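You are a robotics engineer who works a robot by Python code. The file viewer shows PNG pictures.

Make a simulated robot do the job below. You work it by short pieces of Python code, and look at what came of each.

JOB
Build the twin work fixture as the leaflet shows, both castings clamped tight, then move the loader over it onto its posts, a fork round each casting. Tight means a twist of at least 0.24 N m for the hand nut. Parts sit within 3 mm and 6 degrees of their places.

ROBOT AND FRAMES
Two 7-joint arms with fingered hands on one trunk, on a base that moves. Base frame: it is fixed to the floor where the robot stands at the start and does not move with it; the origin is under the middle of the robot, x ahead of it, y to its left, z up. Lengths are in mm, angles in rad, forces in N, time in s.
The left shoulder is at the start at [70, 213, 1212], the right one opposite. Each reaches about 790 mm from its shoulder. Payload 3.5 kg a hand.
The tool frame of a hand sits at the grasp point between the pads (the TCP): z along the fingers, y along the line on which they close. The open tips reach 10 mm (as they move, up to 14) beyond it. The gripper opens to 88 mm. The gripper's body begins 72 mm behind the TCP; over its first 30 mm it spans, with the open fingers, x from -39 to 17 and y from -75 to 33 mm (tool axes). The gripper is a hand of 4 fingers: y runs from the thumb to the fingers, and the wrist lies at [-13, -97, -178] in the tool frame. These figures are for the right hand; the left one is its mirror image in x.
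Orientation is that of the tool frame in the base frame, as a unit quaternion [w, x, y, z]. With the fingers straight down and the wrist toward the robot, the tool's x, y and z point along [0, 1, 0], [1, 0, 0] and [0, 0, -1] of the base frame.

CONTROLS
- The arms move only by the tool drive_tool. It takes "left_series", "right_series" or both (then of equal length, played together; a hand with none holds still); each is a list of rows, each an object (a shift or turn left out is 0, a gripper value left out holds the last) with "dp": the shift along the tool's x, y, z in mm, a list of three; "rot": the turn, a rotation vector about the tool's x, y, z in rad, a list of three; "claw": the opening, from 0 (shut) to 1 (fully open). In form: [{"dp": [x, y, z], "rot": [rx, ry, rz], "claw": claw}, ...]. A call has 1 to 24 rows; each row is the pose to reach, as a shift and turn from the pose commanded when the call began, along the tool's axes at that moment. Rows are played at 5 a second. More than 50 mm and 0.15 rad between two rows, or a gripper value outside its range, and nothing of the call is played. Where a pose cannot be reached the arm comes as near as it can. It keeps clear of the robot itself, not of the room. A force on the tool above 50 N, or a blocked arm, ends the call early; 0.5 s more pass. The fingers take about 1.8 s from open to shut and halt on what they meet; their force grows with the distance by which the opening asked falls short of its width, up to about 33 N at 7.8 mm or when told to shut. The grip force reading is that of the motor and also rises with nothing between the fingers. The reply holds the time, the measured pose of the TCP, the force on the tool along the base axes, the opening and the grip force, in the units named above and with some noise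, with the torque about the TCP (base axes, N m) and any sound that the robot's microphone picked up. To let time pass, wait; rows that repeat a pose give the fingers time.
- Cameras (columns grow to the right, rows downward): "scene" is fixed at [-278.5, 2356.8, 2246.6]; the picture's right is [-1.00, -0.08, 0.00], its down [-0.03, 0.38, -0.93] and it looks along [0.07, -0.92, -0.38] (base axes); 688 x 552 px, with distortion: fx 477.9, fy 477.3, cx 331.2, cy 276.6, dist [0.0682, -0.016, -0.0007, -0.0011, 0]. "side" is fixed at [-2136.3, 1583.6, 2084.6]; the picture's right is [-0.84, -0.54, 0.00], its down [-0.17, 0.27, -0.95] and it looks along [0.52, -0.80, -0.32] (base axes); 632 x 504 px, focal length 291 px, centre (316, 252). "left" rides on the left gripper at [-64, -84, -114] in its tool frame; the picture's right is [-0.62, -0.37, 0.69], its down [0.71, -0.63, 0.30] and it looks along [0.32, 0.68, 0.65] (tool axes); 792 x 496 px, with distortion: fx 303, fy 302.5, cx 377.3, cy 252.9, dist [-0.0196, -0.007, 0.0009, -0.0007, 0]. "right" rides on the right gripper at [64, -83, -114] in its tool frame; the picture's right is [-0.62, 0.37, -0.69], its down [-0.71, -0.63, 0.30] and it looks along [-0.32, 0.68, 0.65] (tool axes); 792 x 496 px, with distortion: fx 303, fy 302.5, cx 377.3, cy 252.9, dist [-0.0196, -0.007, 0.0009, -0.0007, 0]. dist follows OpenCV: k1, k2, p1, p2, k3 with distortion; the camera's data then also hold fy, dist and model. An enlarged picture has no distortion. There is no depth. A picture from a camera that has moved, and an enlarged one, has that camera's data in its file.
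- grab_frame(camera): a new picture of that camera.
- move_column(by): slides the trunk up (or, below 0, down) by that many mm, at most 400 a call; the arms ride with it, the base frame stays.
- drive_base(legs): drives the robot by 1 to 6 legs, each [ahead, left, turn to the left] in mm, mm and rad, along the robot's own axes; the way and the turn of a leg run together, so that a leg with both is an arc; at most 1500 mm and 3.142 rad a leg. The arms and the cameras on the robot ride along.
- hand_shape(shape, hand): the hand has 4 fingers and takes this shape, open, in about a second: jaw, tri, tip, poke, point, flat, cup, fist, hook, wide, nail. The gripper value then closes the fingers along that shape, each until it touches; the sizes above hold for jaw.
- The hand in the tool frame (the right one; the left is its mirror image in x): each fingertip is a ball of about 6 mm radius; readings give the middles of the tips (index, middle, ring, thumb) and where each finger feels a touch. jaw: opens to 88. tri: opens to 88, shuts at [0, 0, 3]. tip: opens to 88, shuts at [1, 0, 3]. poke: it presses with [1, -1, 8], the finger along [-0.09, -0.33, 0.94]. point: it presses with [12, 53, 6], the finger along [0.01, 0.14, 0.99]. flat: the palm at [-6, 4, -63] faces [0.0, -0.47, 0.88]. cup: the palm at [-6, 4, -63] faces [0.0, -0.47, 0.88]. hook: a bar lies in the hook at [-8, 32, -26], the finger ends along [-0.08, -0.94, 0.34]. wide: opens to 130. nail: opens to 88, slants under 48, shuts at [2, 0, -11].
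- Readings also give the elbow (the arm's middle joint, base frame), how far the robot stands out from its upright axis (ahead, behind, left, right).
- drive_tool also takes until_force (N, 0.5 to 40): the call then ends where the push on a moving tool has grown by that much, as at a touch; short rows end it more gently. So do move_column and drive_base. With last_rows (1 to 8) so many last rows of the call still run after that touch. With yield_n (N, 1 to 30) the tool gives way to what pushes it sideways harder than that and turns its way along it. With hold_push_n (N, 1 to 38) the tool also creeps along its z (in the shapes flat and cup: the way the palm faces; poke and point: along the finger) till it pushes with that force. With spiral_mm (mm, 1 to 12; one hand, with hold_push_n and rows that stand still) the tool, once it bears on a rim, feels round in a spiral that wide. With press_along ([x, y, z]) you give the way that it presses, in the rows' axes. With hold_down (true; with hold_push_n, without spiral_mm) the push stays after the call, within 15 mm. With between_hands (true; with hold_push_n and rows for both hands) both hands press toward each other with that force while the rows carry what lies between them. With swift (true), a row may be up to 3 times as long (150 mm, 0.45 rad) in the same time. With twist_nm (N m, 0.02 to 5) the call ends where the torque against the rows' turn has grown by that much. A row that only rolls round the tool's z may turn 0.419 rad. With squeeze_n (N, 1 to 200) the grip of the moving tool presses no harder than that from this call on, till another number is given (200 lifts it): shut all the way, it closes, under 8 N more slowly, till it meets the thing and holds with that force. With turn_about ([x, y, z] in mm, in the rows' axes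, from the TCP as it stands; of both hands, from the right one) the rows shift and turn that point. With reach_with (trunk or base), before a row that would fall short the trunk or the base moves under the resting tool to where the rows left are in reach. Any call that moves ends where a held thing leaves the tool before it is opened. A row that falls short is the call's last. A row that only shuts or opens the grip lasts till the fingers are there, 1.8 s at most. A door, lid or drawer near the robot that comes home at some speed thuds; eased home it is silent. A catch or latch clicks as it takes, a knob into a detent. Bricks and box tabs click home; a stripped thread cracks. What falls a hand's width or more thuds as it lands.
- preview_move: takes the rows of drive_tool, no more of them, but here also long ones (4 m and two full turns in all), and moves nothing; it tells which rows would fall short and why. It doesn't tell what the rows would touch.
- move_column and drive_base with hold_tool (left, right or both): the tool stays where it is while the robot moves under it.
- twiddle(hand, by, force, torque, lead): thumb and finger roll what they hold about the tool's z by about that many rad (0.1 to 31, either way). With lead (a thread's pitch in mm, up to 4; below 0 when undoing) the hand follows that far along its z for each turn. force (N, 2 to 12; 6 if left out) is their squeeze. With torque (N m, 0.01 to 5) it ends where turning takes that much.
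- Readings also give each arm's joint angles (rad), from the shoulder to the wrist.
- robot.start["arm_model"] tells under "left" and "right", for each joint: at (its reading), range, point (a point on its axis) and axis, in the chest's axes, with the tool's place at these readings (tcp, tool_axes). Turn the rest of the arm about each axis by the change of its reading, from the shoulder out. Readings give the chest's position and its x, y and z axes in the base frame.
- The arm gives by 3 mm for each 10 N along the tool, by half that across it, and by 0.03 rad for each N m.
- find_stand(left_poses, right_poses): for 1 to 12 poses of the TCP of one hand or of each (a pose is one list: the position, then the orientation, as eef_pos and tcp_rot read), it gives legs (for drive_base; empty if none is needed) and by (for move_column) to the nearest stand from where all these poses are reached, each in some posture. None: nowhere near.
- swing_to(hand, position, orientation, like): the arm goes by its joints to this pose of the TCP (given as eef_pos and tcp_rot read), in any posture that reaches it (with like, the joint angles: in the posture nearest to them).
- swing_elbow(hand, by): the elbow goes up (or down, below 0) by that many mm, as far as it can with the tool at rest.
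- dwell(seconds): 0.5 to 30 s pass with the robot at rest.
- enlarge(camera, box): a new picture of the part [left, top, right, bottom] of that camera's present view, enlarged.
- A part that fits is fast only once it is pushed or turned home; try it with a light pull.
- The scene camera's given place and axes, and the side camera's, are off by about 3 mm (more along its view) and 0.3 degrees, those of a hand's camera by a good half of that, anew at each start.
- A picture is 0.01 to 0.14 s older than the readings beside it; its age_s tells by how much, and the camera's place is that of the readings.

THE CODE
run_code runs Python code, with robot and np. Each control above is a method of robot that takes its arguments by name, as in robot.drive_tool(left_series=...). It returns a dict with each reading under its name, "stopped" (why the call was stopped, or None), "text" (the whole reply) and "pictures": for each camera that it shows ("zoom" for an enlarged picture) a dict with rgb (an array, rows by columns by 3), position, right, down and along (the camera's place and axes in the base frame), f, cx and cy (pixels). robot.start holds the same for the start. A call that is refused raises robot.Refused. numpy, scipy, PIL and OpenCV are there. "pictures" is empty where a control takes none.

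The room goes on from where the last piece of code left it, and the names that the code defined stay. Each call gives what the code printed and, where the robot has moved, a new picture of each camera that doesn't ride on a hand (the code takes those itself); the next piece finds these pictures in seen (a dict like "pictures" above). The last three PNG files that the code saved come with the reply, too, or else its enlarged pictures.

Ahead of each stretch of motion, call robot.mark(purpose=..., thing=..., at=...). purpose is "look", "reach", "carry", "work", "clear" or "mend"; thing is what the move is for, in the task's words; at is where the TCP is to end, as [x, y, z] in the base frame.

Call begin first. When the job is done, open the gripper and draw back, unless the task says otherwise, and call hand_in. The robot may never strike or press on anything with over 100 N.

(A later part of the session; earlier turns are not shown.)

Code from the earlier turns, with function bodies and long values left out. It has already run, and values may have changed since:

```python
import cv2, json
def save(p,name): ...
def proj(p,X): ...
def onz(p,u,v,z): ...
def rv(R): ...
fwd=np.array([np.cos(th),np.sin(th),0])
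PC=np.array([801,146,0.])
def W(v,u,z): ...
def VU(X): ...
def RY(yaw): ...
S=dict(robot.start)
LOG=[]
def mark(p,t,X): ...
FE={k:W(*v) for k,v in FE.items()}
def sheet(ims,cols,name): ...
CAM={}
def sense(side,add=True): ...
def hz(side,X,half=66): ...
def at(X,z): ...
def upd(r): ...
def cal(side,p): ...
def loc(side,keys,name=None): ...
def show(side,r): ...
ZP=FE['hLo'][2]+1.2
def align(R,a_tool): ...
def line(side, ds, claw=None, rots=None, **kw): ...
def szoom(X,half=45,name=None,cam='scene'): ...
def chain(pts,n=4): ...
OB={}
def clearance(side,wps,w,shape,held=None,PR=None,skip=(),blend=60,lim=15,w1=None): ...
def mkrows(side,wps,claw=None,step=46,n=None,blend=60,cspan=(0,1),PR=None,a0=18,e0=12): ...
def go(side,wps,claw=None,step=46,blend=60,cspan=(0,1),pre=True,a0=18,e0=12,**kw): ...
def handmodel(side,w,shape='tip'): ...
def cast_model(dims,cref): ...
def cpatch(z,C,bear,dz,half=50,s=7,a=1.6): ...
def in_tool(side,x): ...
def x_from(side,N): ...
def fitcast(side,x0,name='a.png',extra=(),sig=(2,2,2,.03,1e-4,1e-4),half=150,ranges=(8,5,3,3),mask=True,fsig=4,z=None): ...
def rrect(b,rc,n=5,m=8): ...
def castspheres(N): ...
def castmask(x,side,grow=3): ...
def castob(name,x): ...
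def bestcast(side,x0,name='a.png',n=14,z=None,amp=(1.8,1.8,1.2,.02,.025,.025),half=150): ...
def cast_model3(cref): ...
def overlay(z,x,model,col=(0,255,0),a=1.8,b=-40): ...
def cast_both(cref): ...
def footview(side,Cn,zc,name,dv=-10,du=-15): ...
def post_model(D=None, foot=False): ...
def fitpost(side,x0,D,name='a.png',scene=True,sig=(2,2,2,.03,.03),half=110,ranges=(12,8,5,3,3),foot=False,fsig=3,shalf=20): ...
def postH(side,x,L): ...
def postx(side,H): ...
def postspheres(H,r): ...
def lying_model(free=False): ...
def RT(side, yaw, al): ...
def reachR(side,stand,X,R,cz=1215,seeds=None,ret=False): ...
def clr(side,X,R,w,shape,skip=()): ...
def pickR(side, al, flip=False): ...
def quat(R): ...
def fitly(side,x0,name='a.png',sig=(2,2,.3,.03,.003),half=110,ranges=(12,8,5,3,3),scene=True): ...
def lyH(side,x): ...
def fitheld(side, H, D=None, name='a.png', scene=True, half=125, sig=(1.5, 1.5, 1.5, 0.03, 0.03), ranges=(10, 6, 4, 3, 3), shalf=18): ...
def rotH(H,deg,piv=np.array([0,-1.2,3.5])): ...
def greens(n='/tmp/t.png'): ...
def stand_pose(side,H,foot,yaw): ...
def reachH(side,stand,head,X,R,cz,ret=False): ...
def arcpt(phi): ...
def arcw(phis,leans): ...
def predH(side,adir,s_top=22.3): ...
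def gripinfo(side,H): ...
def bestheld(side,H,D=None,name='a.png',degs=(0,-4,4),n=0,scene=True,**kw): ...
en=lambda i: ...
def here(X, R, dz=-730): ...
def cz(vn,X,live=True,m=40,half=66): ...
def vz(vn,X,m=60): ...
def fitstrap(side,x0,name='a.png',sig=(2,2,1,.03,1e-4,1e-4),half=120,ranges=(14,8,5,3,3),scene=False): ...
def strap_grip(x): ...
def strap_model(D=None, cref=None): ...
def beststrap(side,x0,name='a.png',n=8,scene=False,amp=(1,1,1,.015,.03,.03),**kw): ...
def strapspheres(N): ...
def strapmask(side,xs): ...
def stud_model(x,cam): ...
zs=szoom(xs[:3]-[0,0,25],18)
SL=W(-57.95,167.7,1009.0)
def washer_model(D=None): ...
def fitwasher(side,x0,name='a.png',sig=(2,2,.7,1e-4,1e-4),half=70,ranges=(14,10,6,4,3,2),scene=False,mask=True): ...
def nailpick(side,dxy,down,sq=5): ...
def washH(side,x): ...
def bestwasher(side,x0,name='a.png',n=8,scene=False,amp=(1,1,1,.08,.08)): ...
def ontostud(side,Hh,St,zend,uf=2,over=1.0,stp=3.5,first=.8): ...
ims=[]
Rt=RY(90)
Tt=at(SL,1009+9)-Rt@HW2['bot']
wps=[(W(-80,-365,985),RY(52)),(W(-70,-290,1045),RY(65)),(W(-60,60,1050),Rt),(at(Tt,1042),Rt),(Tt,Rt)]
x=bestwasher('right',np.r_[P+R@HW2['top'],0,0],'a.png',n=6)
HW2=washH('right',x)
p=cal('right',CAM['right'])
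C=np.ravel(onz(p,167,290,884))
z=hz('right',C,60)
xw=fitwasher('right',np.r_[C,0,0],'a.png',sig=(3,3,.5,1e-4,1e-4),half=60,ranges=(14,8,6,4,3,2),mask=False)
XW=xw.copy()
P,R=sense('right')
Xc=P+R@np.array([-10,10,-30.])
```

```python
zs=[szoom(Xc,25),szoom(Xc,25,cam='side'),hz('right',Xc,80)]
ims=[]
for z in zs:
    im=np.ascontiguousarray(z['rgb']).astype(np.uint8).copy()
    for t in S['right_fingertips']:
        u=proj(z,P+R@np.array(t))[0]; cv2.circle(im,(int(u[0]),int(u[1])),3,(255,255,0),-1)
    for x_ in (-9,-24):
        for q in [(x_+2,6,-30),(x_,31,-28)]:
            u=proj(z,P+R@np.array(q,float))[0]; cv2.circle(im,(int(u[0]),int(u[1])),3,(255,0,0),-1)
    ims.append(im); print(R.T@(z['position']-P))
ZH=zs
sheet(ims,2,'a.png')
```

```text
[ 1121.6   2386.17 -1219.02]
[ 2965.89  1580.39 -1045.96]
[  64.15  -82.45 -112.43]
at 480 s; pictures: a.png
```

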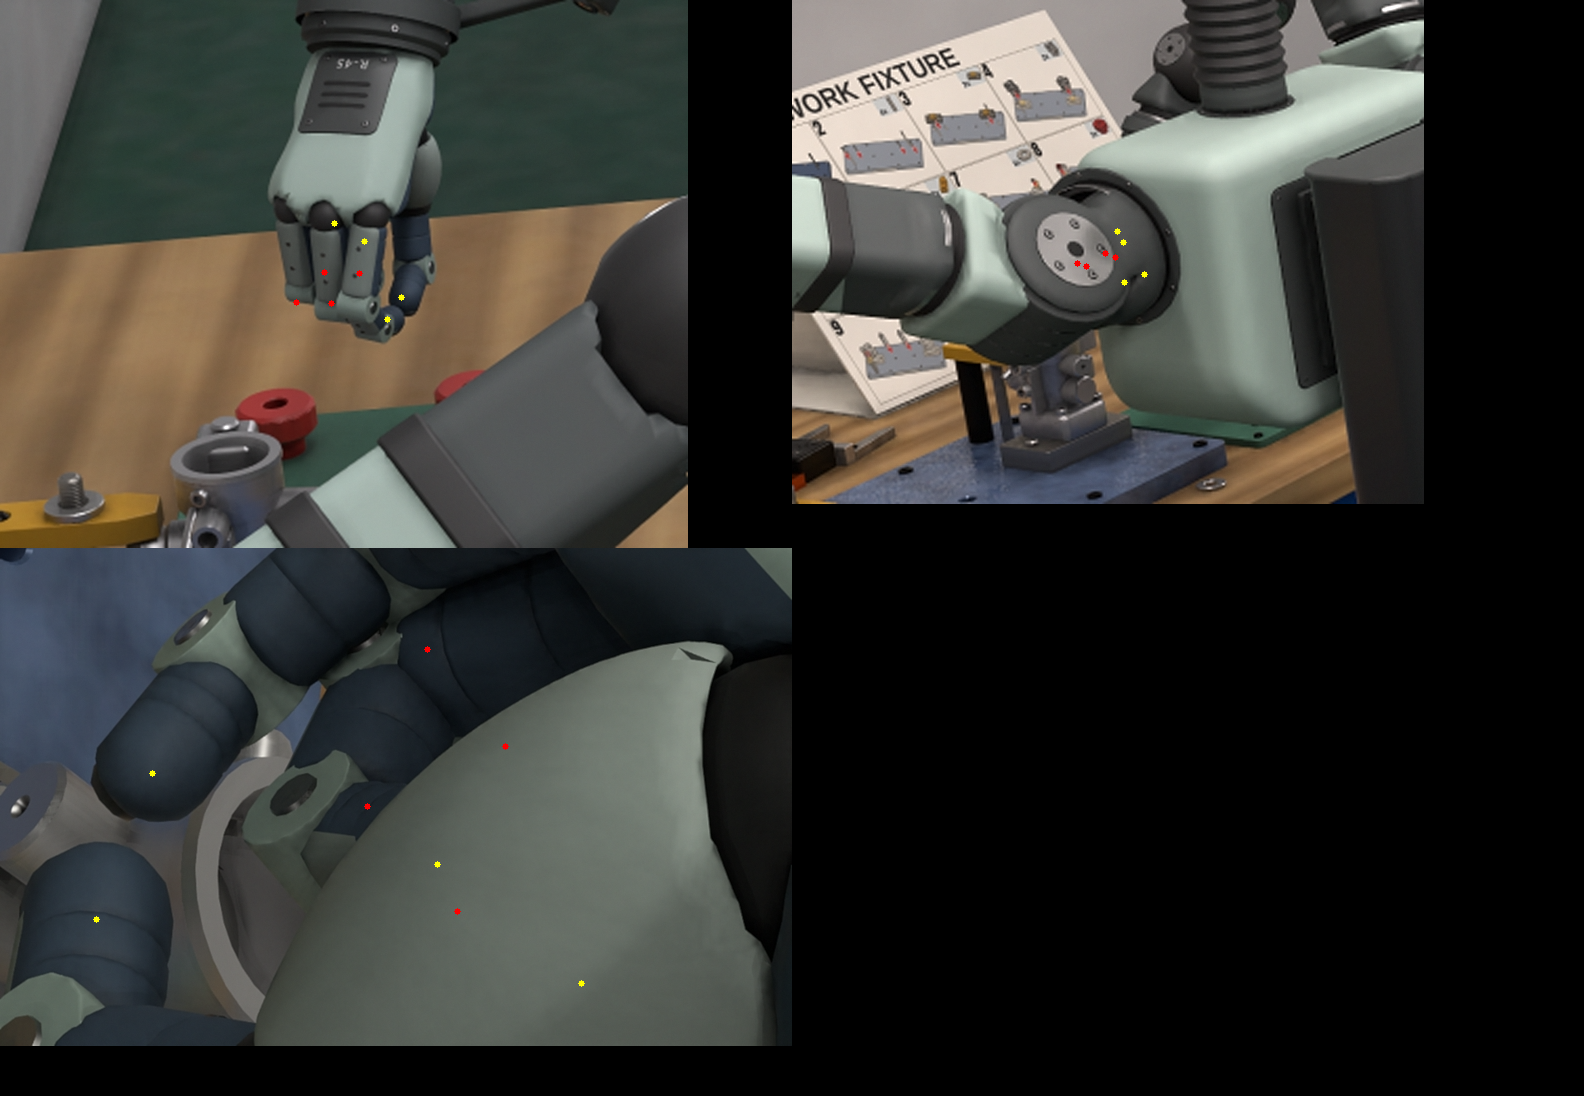

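```python
for L_ in LOG[-14:]:
    print(L_['clock'],L_.get('right_shape'),VU(np.array(L_['right_eef_pos'])),'w',L_['right_grip_width'],'gf',L_['right_finger_force'],'F',L_['right_wrist_force'][2],L_.get('right_touch'),[L_['right_fingertips'][i] for i in (0,3)],(L_['stopped'] or '')[:20])
```

```text
453.1 tri [ -66.89 -296.79  921.9 ] w 37.4 gf 0.0 F 0.3 None [[7.2, 23.2, 3.4], [0.3, -25.7, 3.4]] 
454.0 nail [ -66.8  -296.82  922.  ] w 78.7 gf 0.1 F -0.4 None [[1.2, 45.8, 2.9], [-0.1, -50.3, 0.8]] 
455.9 nail [ -67.06 -296.63  901.2 ] w 34.8 gf 0.0 F 0.5 None [[1.4, 21.9, -10.9], [0.8, -23.9, -11.8]] 
457.9 nail [ -65.56 -295.52  883.9 ] w 34.3 gf 0.0 F 0.7 [[4.6, 21.3, -4.4], None, None, None] [[0.8, 22.8, -10.4], [1.7, -23.4, -12.4]] stopped in row 6 (ri
459.9 nail [ -67.19 -294.71  884.7 ] w 18.0 gf 4.4 F 4.7 [[2.4, 10.9, -6.4], None, None, [3.1, -12.8, -7.0]] [[1.5, 13.4, -10.1], [2.3, -17.5, -11.3]] 
460.8 nail [ -66.59 -296.15  899.  ] w 17.6 gf 5.1 F -0.7 [[1.0, 11.3, -6.0], None, None, [2.4, -12.6, -6.9]] [[1.5, 13.4, -10.1], [2.3, -17.5, -11.3]] 
465.4 nail [  65.7  -168.96 1009.7 ] w 17.6 gf 5.7 F -0.7 [[1.5, 10.8, -6.3], None, None, [3.1, -13.0, -6.3]] [[1.5, 13.4, -10.1], [2.3, -17.5, -11.3]] 
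467.6 nail [  64.67 -167.91  990.1 ] w 17.6 gf 5.1 F 1.5 [[1.3, 11.6, -5.9], None, None, [2.6, -13.3, -6.3]] [[1.5, 13.4, -10.1], [2.3, -17.5, -11.3]] stopped in row 7 (ri
469.1 nail [  64.41 -167.73  989.6 ] w 33.8 gf 0.0 F -0.2 None [[0.3, 22.5, -10.3], [0.6, -24.2, -11.2]] 
472.6 nail [ -79.59 -376.39  902.6 ] w 33.8 gf 0.2 F -1.0 None [[0.3, 22.5, -10.3], [0.6, -24.2, -11.2]] 
474.5 nail [ -79.88 -374.31  882.6 ] w 34.1 gf 0.1 F -0.3 [[3.9, 20.8, -3.5], None, None, None] [[1.0, 23.8, -11.0], [0.6, -24.2, -11.2]] stopped in row 6 (ri
476.5 nail [ -80.19 -374.63  884.1 ] w 19.0 gf 4.9 F 3.7 [[0.5, 10.6, -6.2], None, None, [0.0, -12.9, -7.5]] [[1.5, 14.8, -10.6], [1.5, -16.5, -12.2]] 
477.8 nail [ -80.53 -373.69  912.6 ] w 17.5 gf 2.6 F -0.1 [[0.3, 9.9, -5.7], None, None, [0.6, -12.4, -4.7]] [[1.8, 14.1, -10.3], [1.6, -16.4, -10.8]] 
480.0 nail [ -68.66 -198.27 1046.6 ] w 7.3 gf 0.0 F 0.9 None [[2.9, 7.3, -9.6], [2.0, -10.8, -11.1]] stopped in row 9 (ri
at 480 s; pictures: none, as the robot has not moved
```

```python
z=fitwasher.z
print('plate edge',[VU(np.ravel(onz(z,u_,v_,902.3))) for u_,v_ in [(533,495),(660,253),(790,8)]])
_hm=handmodel
def handmodel(side,w,shape='tip'):
    if shape!='nail': return _hm(side,w,shape)
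    sp=_hm(side,w,'tip'); h=w/2+6; s=-1 if side=='right' else 1
    sp=sp[sp[:,2]<-44]
    a_=np.array(chain([(-1.5,h,-10.5,6.5),(-2,h+13,-19,7.5),(-5,h+20,-36,8.5),(-6,33,-62,10)])+chain([(-1,-h-1,-11.5,6.5),(-3,-h-17,-24,9.5),(-6,-26-h*.4,-50,11)])
        +chain([(7,-3,-40,6),(7,8,-27,7),(9,31,-28,7.5),(9,31,-60,10)])+chain([(21,-6,-47,6),(22,6,-33,7),(24,31,-32,7.5),(24,31,-60,10)]))
    a_[:,0]*=s; return np.vstack([sp,a_])
Rw=RT('right',100,-8); gw=np.array([2.1,-0.8,-3.8])
Tw=at(XW[:3],880.6)-Rw@gw
P,R=sense('right')
wps=[(Tw+[0,0,90]-8*fwd,Rw),(Tw+[0,0,17],Rw)]
clearance('right',wps+[(Tw,Rw)],34,'nail',blend=40,skip=('bench',))
print(VU(Tw),Rw[:,2]@fwd)
rows=mkrows('right',wps,34/88,46,None,40); print(len(rows), robot.preview_move(right_series=rows)['text'][:300])
```

```text
plate edge [array([-111.91, -204.34,  902.3 ]), array([-111.85, -173.09,  902.3 ]), array([-111.62, -136.06,  902.3 ])]
clearance {'plate': (5.6, '100%', [-22, 6, -33])}
[-131.78 -177.51  877.13] 0.1370587488362232
8 every row is in reach
right fingertips at the last pose, as now bent (base frame): [[721.0, -58.0, 903.0], [731.0, -63.0, 933.0], [743.0, -60.0, 943.0], [729.0, -72.0, 905.0]]
at 480 s; pictures: scene, side
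```

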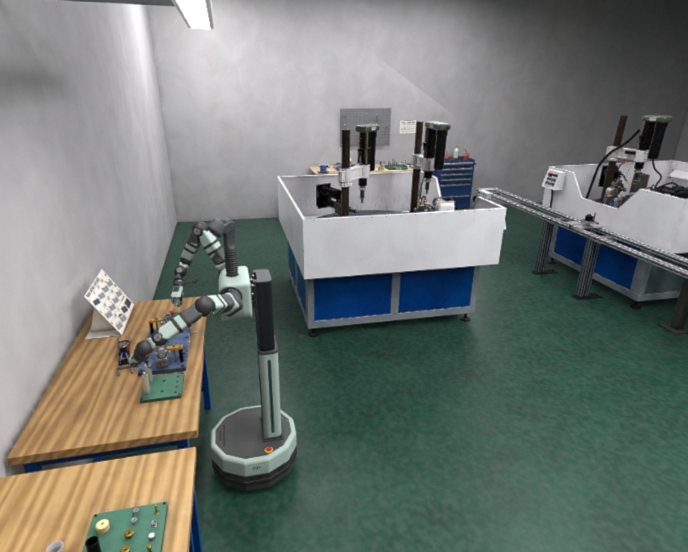

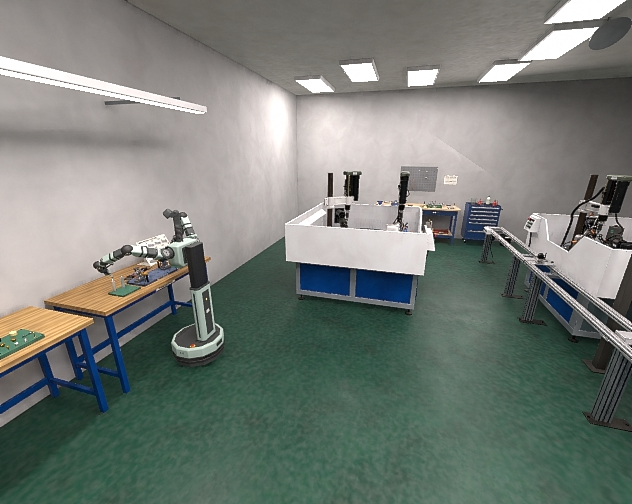

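```python
Rw=RT('right',100,-7); Tw=at(XW[:3],880.6)-Rw@gw
wps=[(Tw+[0,0,90]-8*fwd,Rw),(Tw+[0,0,12],Rw)]
mark('mend','washer',Tw)
r=go('right',wps,claw=34/88,blend=40,e0=7,cspan=(0,.6))
xw=fitwasher('right',np.r_[XW[:3],0,0],'a.png',sig=(3,3,.6,1e-4,1e-4),half=90,ranges=(14,10,6,4,3,2))
P,R=sense('right'); print('tool',R.T@(xw[:3]-P), S['right_fingertips'])
```

```text
right vuz [-133.1  -174.91  889.51] yaw 100.0 tilt [6.73 1.33] F [0.76 0.08 0.7 ] M [0.02, -0.03, 0.0] w 32.9 gf 0.1 stop: None t 482.3
washer [-135.95 -178.69  883.92] tilt [-0.  0.] sd [0.05 0.15 0.16] [0.01 0.01] []
tool [ 4.1  -3.24  5.13] [[1.6, 22.7, -10.8], [-7.4, -2.4, -38.5], [-20.6, -6.3, -46.7], [0.9, -22.9, -10.7]]
at 482 s; pictures: scene, side, a.png
```

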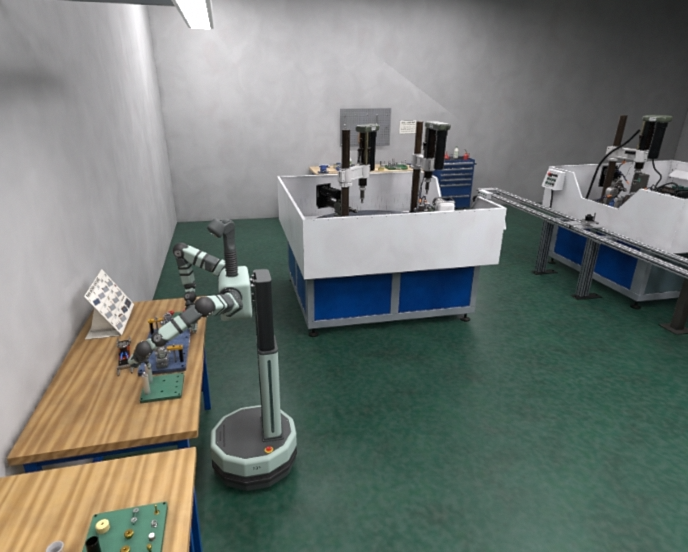

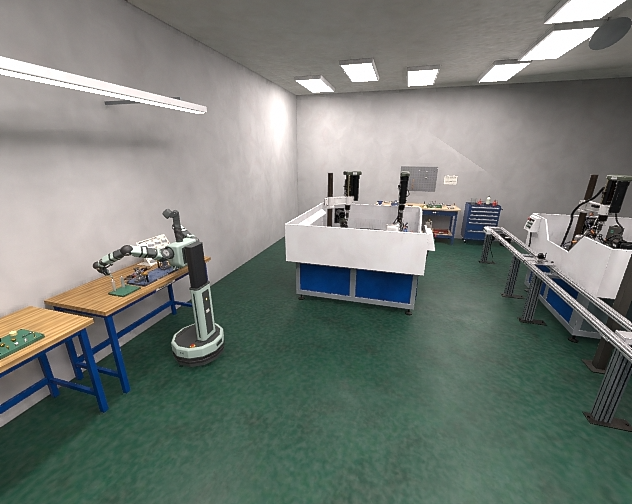

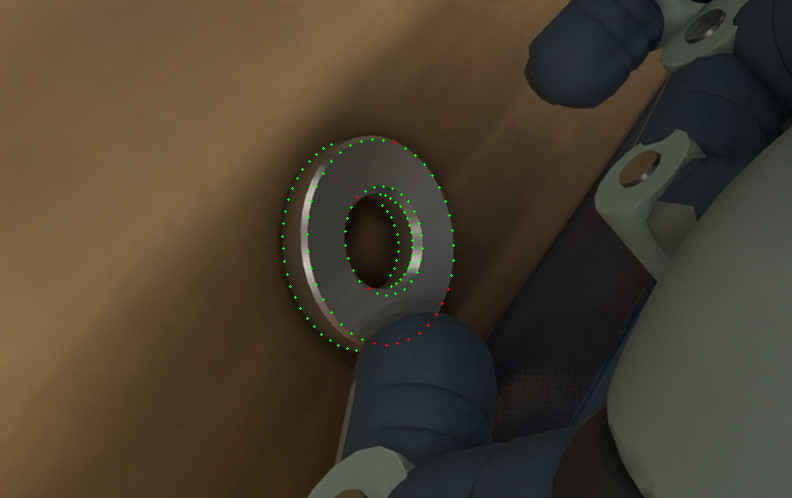

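```python
XW=xw.copy(); gw=np.array([2.0,-0.6,-3.8])
Tw=at(xw[:3],880.3)-R@gw; d=Tw-P; print(VU(d+PC))
r=line('right',[at(d,-3),at(d,-7),at(d,-10),at(d,-12.5),at(d,-14.5),at(d,-16)],until_force=2.5)
xw=fitwasher('right',np.r_[XW[:3],0,0],'a.png',sig=(3,3,.6,1e-4,1e-4),half=90,ranges=(10,6,4,3,2))
P,R=sense('right'); print('tool top',R.T@(xw[:3]-P),'low',R.T@(xw[:3]-[0,0,2.5]-P), S['right_fingertips'])
```

```text
[ -0.55  -2.75 -12.74]
right vuz [-131.91 -178.11  875.59] yaw 99.9 tilt [6.8  1.26] F [ 0.81 -0.77  0.7 ] M [0.02, 0.02, 0.01] w 33.0 gf 0.1 stop: stopped in row 6 (right hand): the force on the tool changed by as much as was asked; the commanded pose now lies on the row's line, as far along as the tool got t 484.1
    right_touch : [[4.4, 21.3, -4.1], None, None, None]
    stopped in row 6 (right hand) : the force on the tool changed by as much as was asked; the commanded pose now lies on the row's line, as far along as the tool got
washer [-135.57 -178.73  883.02] tilt [-0.  0.] sd [0.04 0.18 0.16] [0.01 0.01] []
tool top [ 2.79  0.03 -7.83] low [ 3.09  0.02 -5.35] [[1.6, 22.7, -10.8], [-7.4, -2.4, -38.5], [-20.6, -6.3, -46.7], [0.9, -22.9, -10.7]]
at 484 s; pictures: scene, side, a.png
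```

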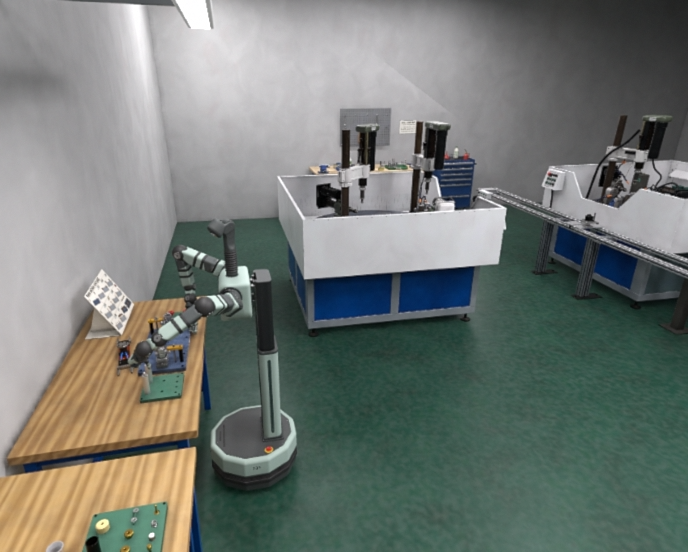

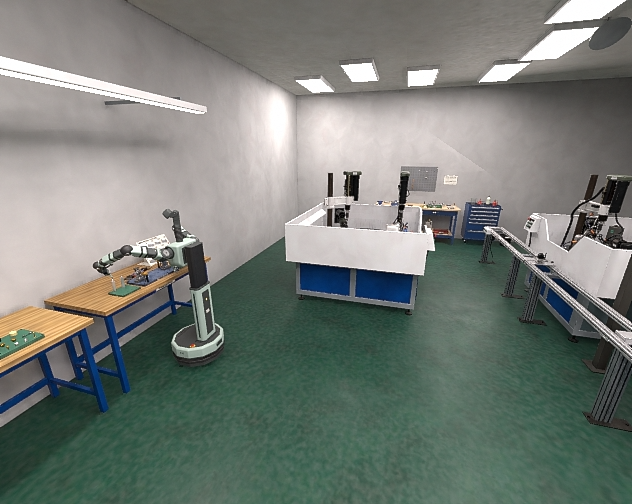

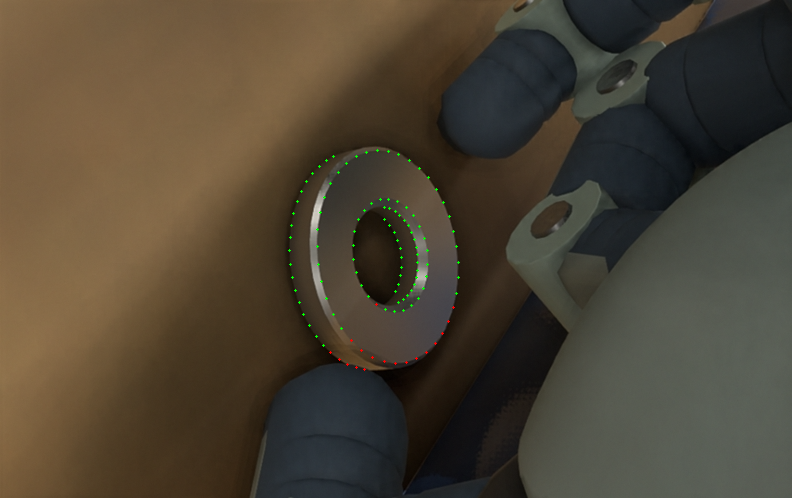

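```python
dp=[0.6,0,0]
r=upd(robot.drive_tool(right_series=[{'dp':dp}]*3+[{'dp':dp,'claw':0.0}]*2,squeeze_n=5,hold_push_n=3)); show('right',r); print(S['right_fingertips'])
x=bestwasher('right',np.r_[xw[:3],0,0],'a.png',n=5); HW2=washH('right',x); print(HW2)
```

```text
right vuz [-131.03 -178.23  876.24] yaw 99.8 tilt [6.74 1.14] F [ 0.2  -0.38  3.6 ] M [0.0, -0.03, -0.05] w 19.1 gf 5.1 stop: None t 486.4
    right_mean force : [0.12, 0.41, 2.71]
    right_touch : [[2.7, 10.8, -6.3], None, None, [1.2, -12.8, -6.5]]
[[1.9, 14.9, -10.6], [-6.2, -2.6, -46.3], [-21.6, -5.4, -51.2], [2.3, -17.0, -11.7]]
[385, 240, 205, 175, 140]
washer [-133.92 -178.29  883.63] tilt [0.18 0.26] sd [0.1  0.5  0.46] [0.31 0.37] []
 washer [-135.83 -179.53  885.  ] tilt [ 0.34 -8.28] sd [0.12 0.65 0.61] [0.49 0.62] []
{'a': array([0.12, 0.01, 0.99]), 'top': array([ 1.96,  0.43, -7.68]), 'bot': array([ 2.44,  0.45, -3.71])}
at 486 s; pictures: scene, side, a.png
```

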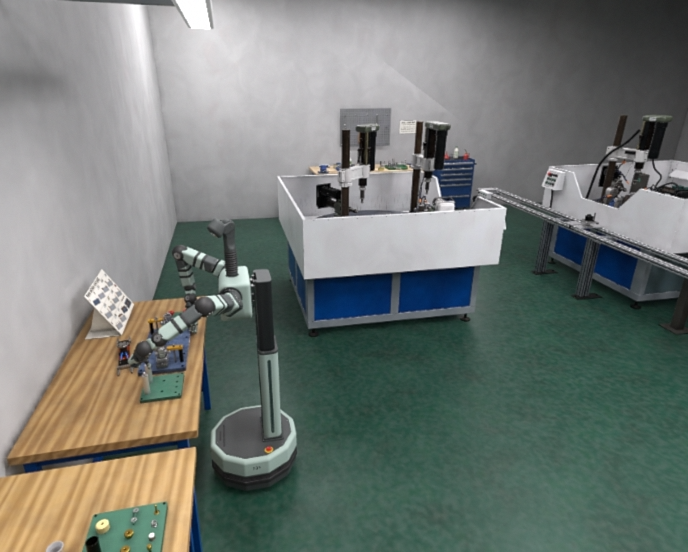

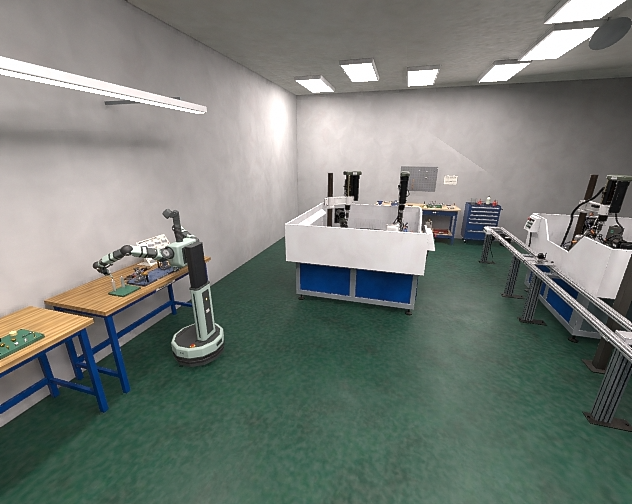

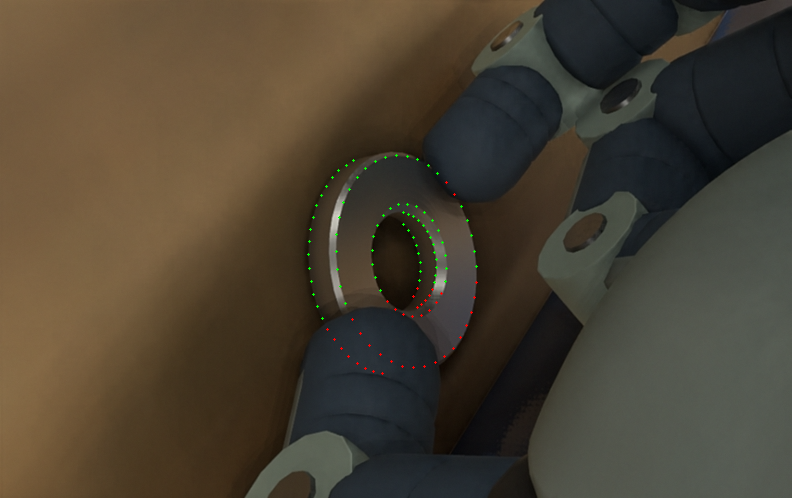

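```python
mark('mend','washer',at(P,915))
r=line('right',[[0,0,z_] for z_ in (3,8,16,24,32,39)]); print(S['right_fingertips'])
P,R=sense('right'); x=bestwasher('right',np.r_[P+R@HW2['top'],0,0],'a.png',n=6); HW2=washH('right',x); print(HW2)
```

```text
right vuz [-132.16 -178.38  913.13] yaw 99.8 tilt [6.7  1.28] F [-0.09  1.07  0.  ] M [-0.02, -0.04, 0.03] w 19.1 gf 3.0 stop: None t 488.6
    right_touch : [[3.1, 10.9, -6.3], None, None, [0.5, -11.6, -5.6]]
[[1.9, 14.9, -10.6], [-7.1, -2.6, -44.6], [-21.2, -4.8, -51.1], [2.3, -17.0, -11.7]]
[400, 390, 390, 380, 175, 165]
washer [-135.51 -178.9   920.44] tilt [-1.03 -1.27] sd [0.1  0.49 0.45] [0.31 0.34] []
 washer [-135.37 -178.62  920.16] tilt [-0.96 -1.33] sd [0.1  0.52 0.48] [0.32 0.36] []
{'a': array([ 0.11, -0.03,  0.99]), 'top': array([ 2.49,  0.07, -7.67]), 'bot': array([ 2.92, -0.04, -3.69])}
at 489 s; pictures: scene, side, a.png
```

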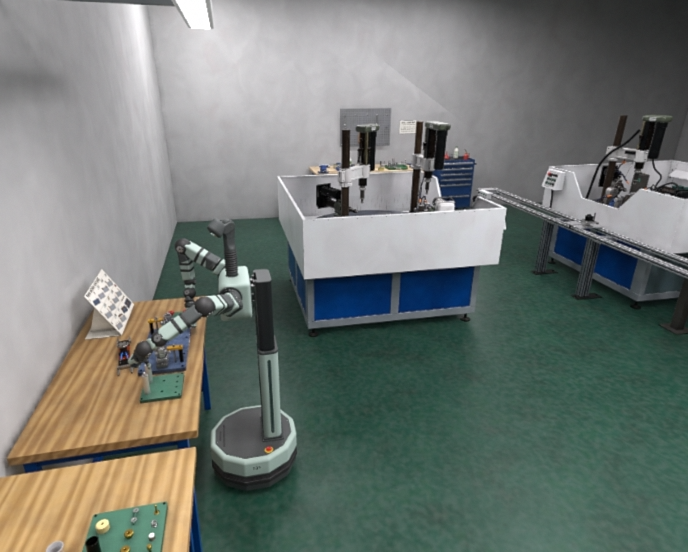

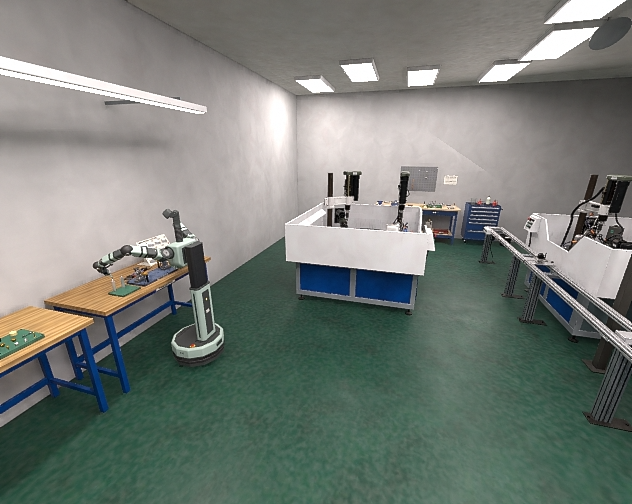

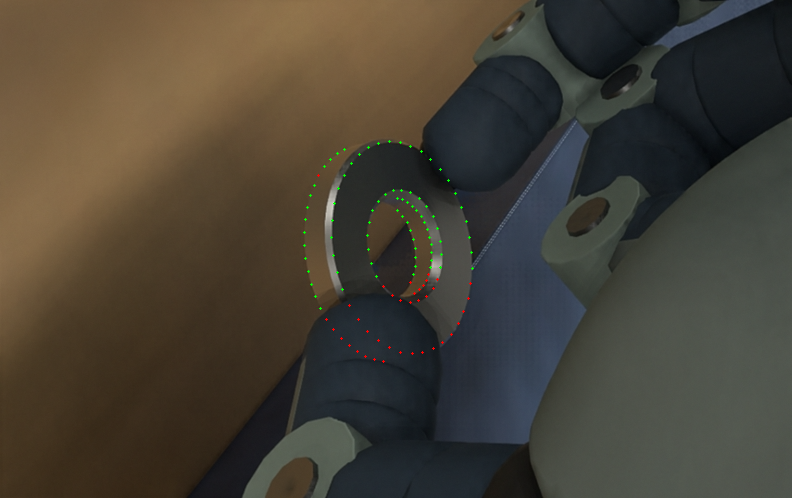

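```python
Rt=align(RT('right',92,-7),HW2['a']); Tt=at(SL,1009+7)-Rt@HW2['bot']
wps=[(W(-100,-120,916),Rt),(W(-65,0,916),Rt),(W(-60,55,920),Rt)]
clearance('right',wps,19,'nail',blend=50)
mark('carry','washer',Tt)
r=go('right',wps,blend=50,step=36,a0=10,e0=12); print(S['right_fingertips'])
if r['stopped'] is None:
    P,R=sense('right'); x=bestwasher('right',np.r_[P+R@HW2['top'],0,0],'a.png',n=6); HW2=washH('right',x); print(HW2)
```

```text
clearance {}
right vuz [-59.15  56.65 921.31] yaw 92.1 tilt [6.31 1.82] F [ 1.14 -0.04  0.5 ] M [-0.03, 0.05, -0.01] w 18.5 gf 2.1 stop: None t 491.0
    right_touch : [[4.8, 11.5, -5.6], None, None, [2.7, -13.4, -4.4]]
[[2.1, 14.2, -11.6], [-7.1, -2.6, -44.6], [-21.2, -4.8, -51.1], [1.9, -17.2, -9.8]]
[410, 405, 390, 190, 175, 165]
washer [-62.77  56.05 928.02] tilt [ 1.82 -2.1 ] sd [0.14 0.45 0.42] [0.32 0.37] []
 washer [-62.6   56.25 927.81] tilt [ 2.03 -2.14] sd [0.15 0.48 0.44] [0.33 0.4 ] []
{'a': array([ 0.07, -0.01,  1.  ]), 'top': array([ 2.87, -0.29, -7.08]), 'bot': array([ 3.14, -0.33, -3.09])}
at 491 s; pictures: scene, side, a.png
```

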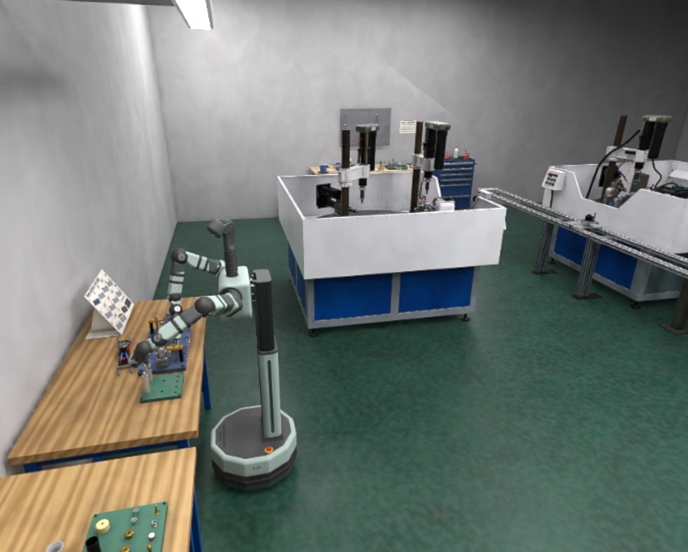

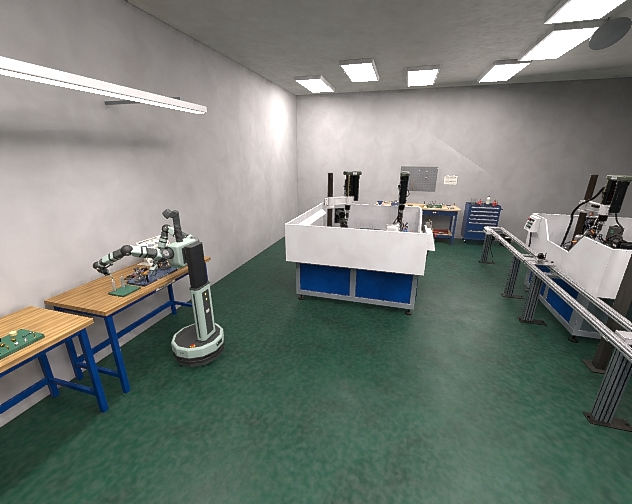

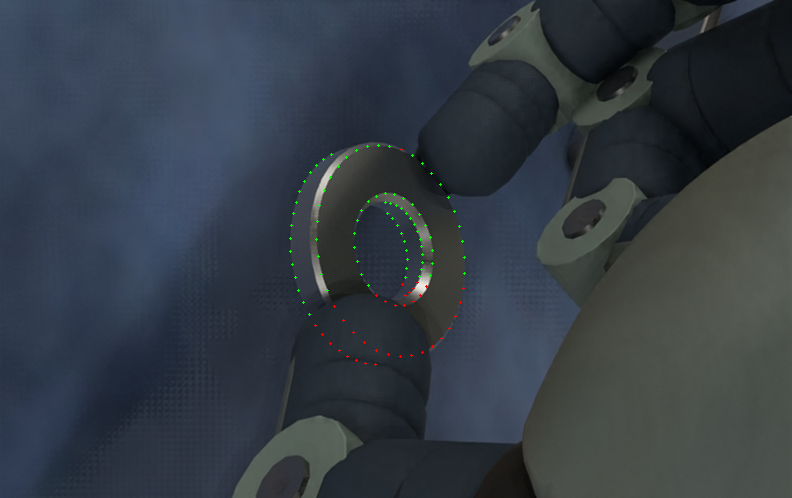

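```python
print({k:VU(FE[k]) for k in ('bNl','bNL','postL')})
P,R=sense('right'); Rv=RY(92); b_=P+R@HW2['bot']; w_=rv(Rv@R.T)
d=at(b_,ZP)-Rv@HW2['bot']-P; print(VU(d+PC),np.degrees(w_))
mark('mend','washer',P+d)
zs_=[-6,-12,-17,d[2]+1.5,d[2]-1,d[2]-2.5]
r=line('right',[at(d,z_) for z_ in zs_],rots=[w_*f for f in (.25,.5,.75,1,1,1)],until_force=2.5); print(S['right_fingertips'])
P,R=sense('right'); x=bestwasher('right',np.r_[P+R@HW2['top'],0,0],'a.png',n=6); HW2=washH('right',x); print(HW2)
```

```text
{'bNl': array([-94.33,  89.81, 903.46]), 'bNL': array([-93.21, 213.85, 903.47]), 'postL': array([  3.13,  54.08, 901.08])}
[ -0.32  -0.09 -22.13] [-3.61  5.5   0.01]
right vuz [-59.04  54.76 900.32] yaw 92.0 tilt [ 0.05 -0.22] F [0.56 0.45 0.9 ] M [-0.01, 0.0, -0.02] w 18.0 gf 2.7 stop: stopped in row 6 (right hand): the force on the tool changed by as much as was asked; the commanded pose now lies on the row's line, as far along as the tool got t 492.9
    right_touch : [[2.3, 9.3, -6.5], None, None, [1.8, -12.6, -5.3]]
    stopped in row 6 (right hand) : the force on the tool changed by as much as was asked; the commanded pose now lies on the row's line, as far along as the tool got
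[[2.1, 14.2, -11.6], [-7.1, -2.6, -44.6], [-21.2, -4.8, -51.1], [3.2, -16.8, -10.5]]
[350, 345, 345, 230, 150, 150]
washer [-62.21  54.59 906.89] tilt [0.4  0.43] sd [0.12 0.49 0.54] [0.38 0.43] []
 washer [-62.27  54.49 907.03] tilt [0.28 0.41] sd [0.12 0.48 0.53] [0.38 0.42] []
{'a': array([0.01, 0.01, 1.  ]), 'top': array([ 3.18, -0.08, -6.57]), 'bot': array([ 3.2 , -0.03, -2.57])}
at 493 s; pictures: scene, side, a.png
```

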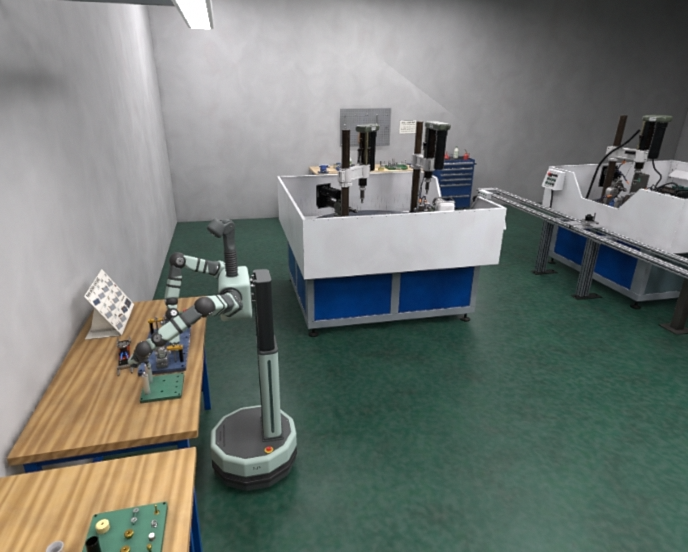

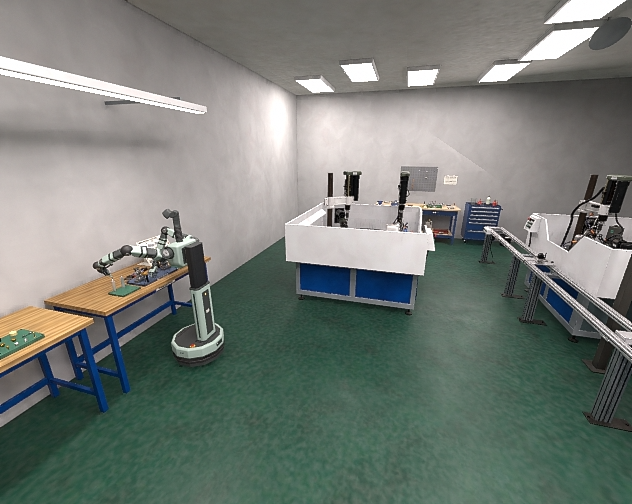

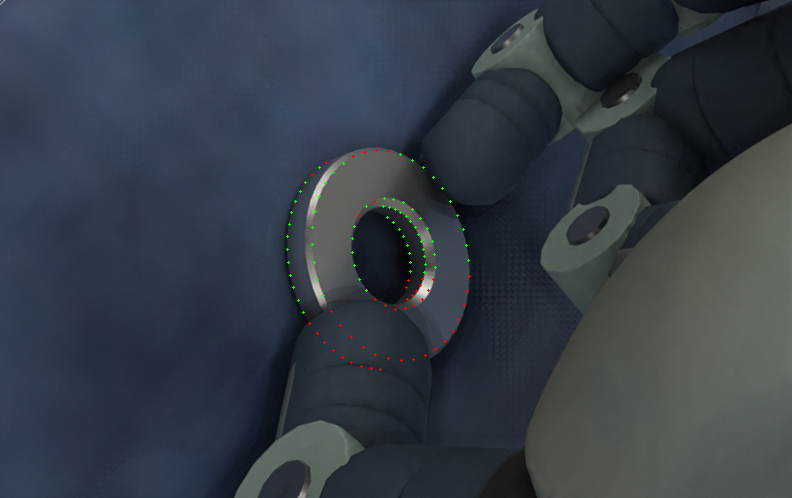

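```python
XW=x.copy()
r=upd(robot.drive_tool(right_series=[{'dp':[0.8,0,0],'claw':31/88},{'dp':[0.8,0,1.0],'claw':31/88}])); show('right',r); print(S['right_fingertips'])
xw=fitwasher('right',np.r_[XW[:3],0,0],'a.png',sig=(3,3,.6,1e-4,1e-4),half=90,ranges=(10,6,4,3,2))
P,R=sense('right'); print('tool top',R.T@(xw[:3]-P))
```

```text
right vuz [-60.87  55.57 897.87] yaw 92.1 tilt [ 0.08 -0.14] F [-0.76  0.24  0.5 ] M [0.02, -0.02, 0.01] w 31.1 gf 0.0 stop: None t 494.4
[[1.3, 22.0, -10.8], [-7.2, -2.3, -40.4], [-21.5, -5.8, -47.3], [1.1, -22.1, -10.5]]
washer [-62.95  54.35 906.89] tilt [0. 0.] sd [0.1  0.38 0.4 ] [0.01 0.01] []
tool top [ 2.11 -1.16 -9.02]
at 494 s; pictures: scene, side, a.png
```

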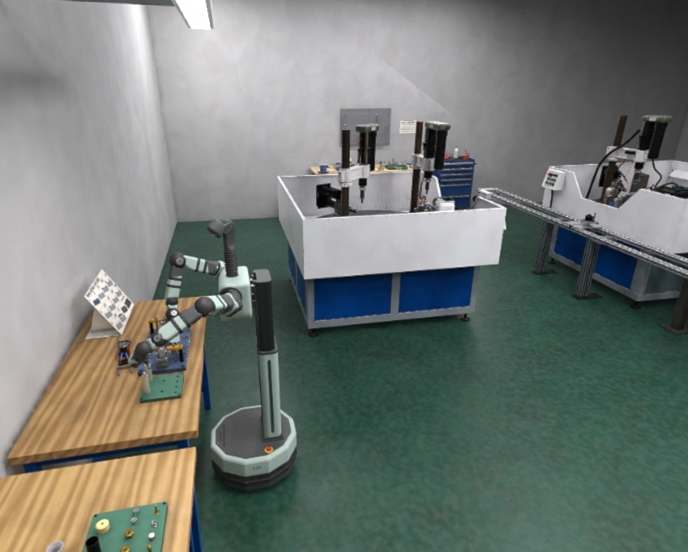

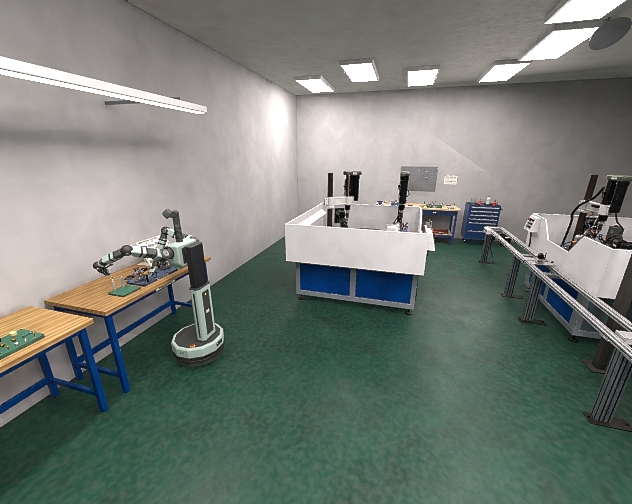

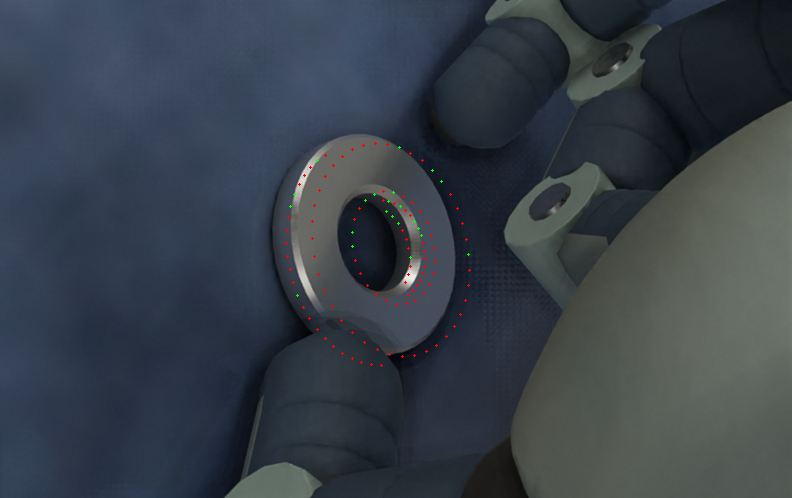

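```python
z=fitwasher.z; C=np.ravel(onz(z,377,240,905.8))
xw=fitwasher('right',np.r_[C,0,0],'a.png',sig=(3,3,1.5,1e-4,1e-4),half=90,ranges=(10,6,4,3,2))
P,R=sense('right'); print('tool top',R.T@(xw[:3]-P))
```

```text
washer [-64.1   54.65 905.52] tilt [-0.  0.] sd [0.05 0.17 0.18] [0.01 0.01] []
tool top [ 3.25 -0.82 -7.66]
at 494 s; pictures: a.png
```

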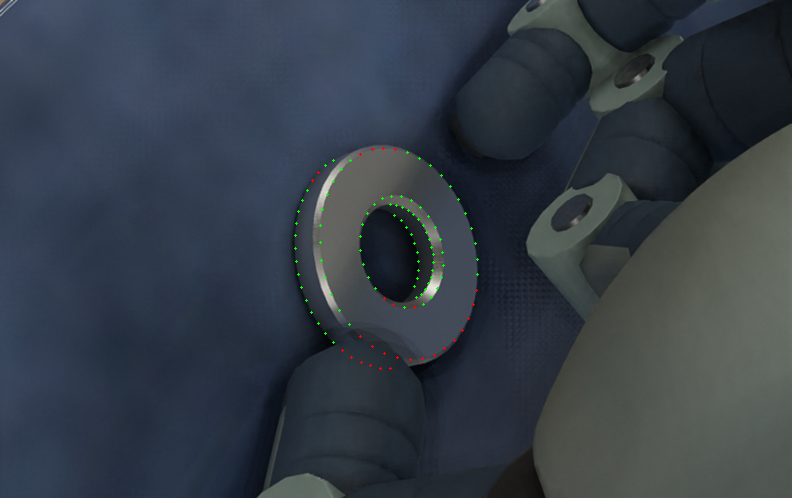

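```python
XW=xw.copy(); dp=[1.4,0,0]
r=upd(robot.drive_tool(right_series=[{'dp':dp}]*3+[{'dp':dp,'claw':0.0}]*2,squeeze_n=5,hold_push_n=4)); show('right',r); print(S['right_fingertips'])
x=bestwasher('right',np.r_[xw[:3],0,0],'a.png',n=6); HW2=washH('right',x); print(HW2)
r=line('right',[[0,0,z_] for z_ in (8,16)]); print(S['right_fingertips'])
P,R=sense('right'); x=bestwasher('right',np.r_[P+R@HW2['top'],0,0],'b.png',n=6); HW2=washH('right',x); print(HW2)
```

```text
right vuz [-61.86  55.83 897.82] yaw 92.1 tilt [0.05 0.04] F [-0.46  0.88  2.9 ] M [0.02, -0.01, 0.04] w 20.7 gf 5.3 stop: None t 495.9
    right_mean force : [0.18, 1.04, 4.21]
    right_touch : [[4.4, 10.6, -5.8], None, None, [0.6, -12.2, -7.9]]
[[1.8, 14.5, -10.7], [-7.2, -2.3, -40.4], [-21.5, -5.8, -47.3], [1.7, -17.4, -10.9]]
[375, 225, 195, 160, 145, 120]
washer [-63.59  56.39 906.12] tilt [0.22 0.16] sd [0.12 0.47 0.5 ] [0.35 0.41] []
 washer [-64.37  54.66 906.4 ] tilt [-6.71  4.4 ] sd [0.15 0.62 0.67] [0.39 0.47] []
{'a': array([0., 0., 1.]), 'top': array([ 1.69,  0.62, -8.31]), 'bot': array([ 1.7 ,  0.64, -4.31])}
right vuz [-61.83  54.41 911.11] yaw 92.1 tilt [ 0.04 -0.22] F [-0.06 -1.55 -0.8 ] M [0.01, 0.02, -0.02] w 18.5 gf 4.8 stop: None t 496.8
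    right_touch : [[1.3, 11.3, -5.5], None, None, [-0.8, -12.1, -5.4]]
[[1.8, 14.5, -10.7], [-6.7, -3.4, -46.6], [-21.8, -6.4, -51.3], [1.9, -17.3, -11.2]]
[255, 235, 200, 195, 155, 95]
washer [-63.99  55.25 918.32] tilt [-6.59 -1.02] sd [0.14 0.61 0.65] [0.44 0.61] []
 washer [-64.18  55.91 919.16] tilt [ 1.03 -6.85] sd [0.13 0.51 0.55] [0.41 0.61] []
{'a': array([ 0.02, -0.11,  0.99]), 'top': array([ 2.12,  0.89, -7.21]), 'bot': array([ 2.21,  0.44, -3.23])}
at 497 s; pictures: scene, side, a.png, b.png
```

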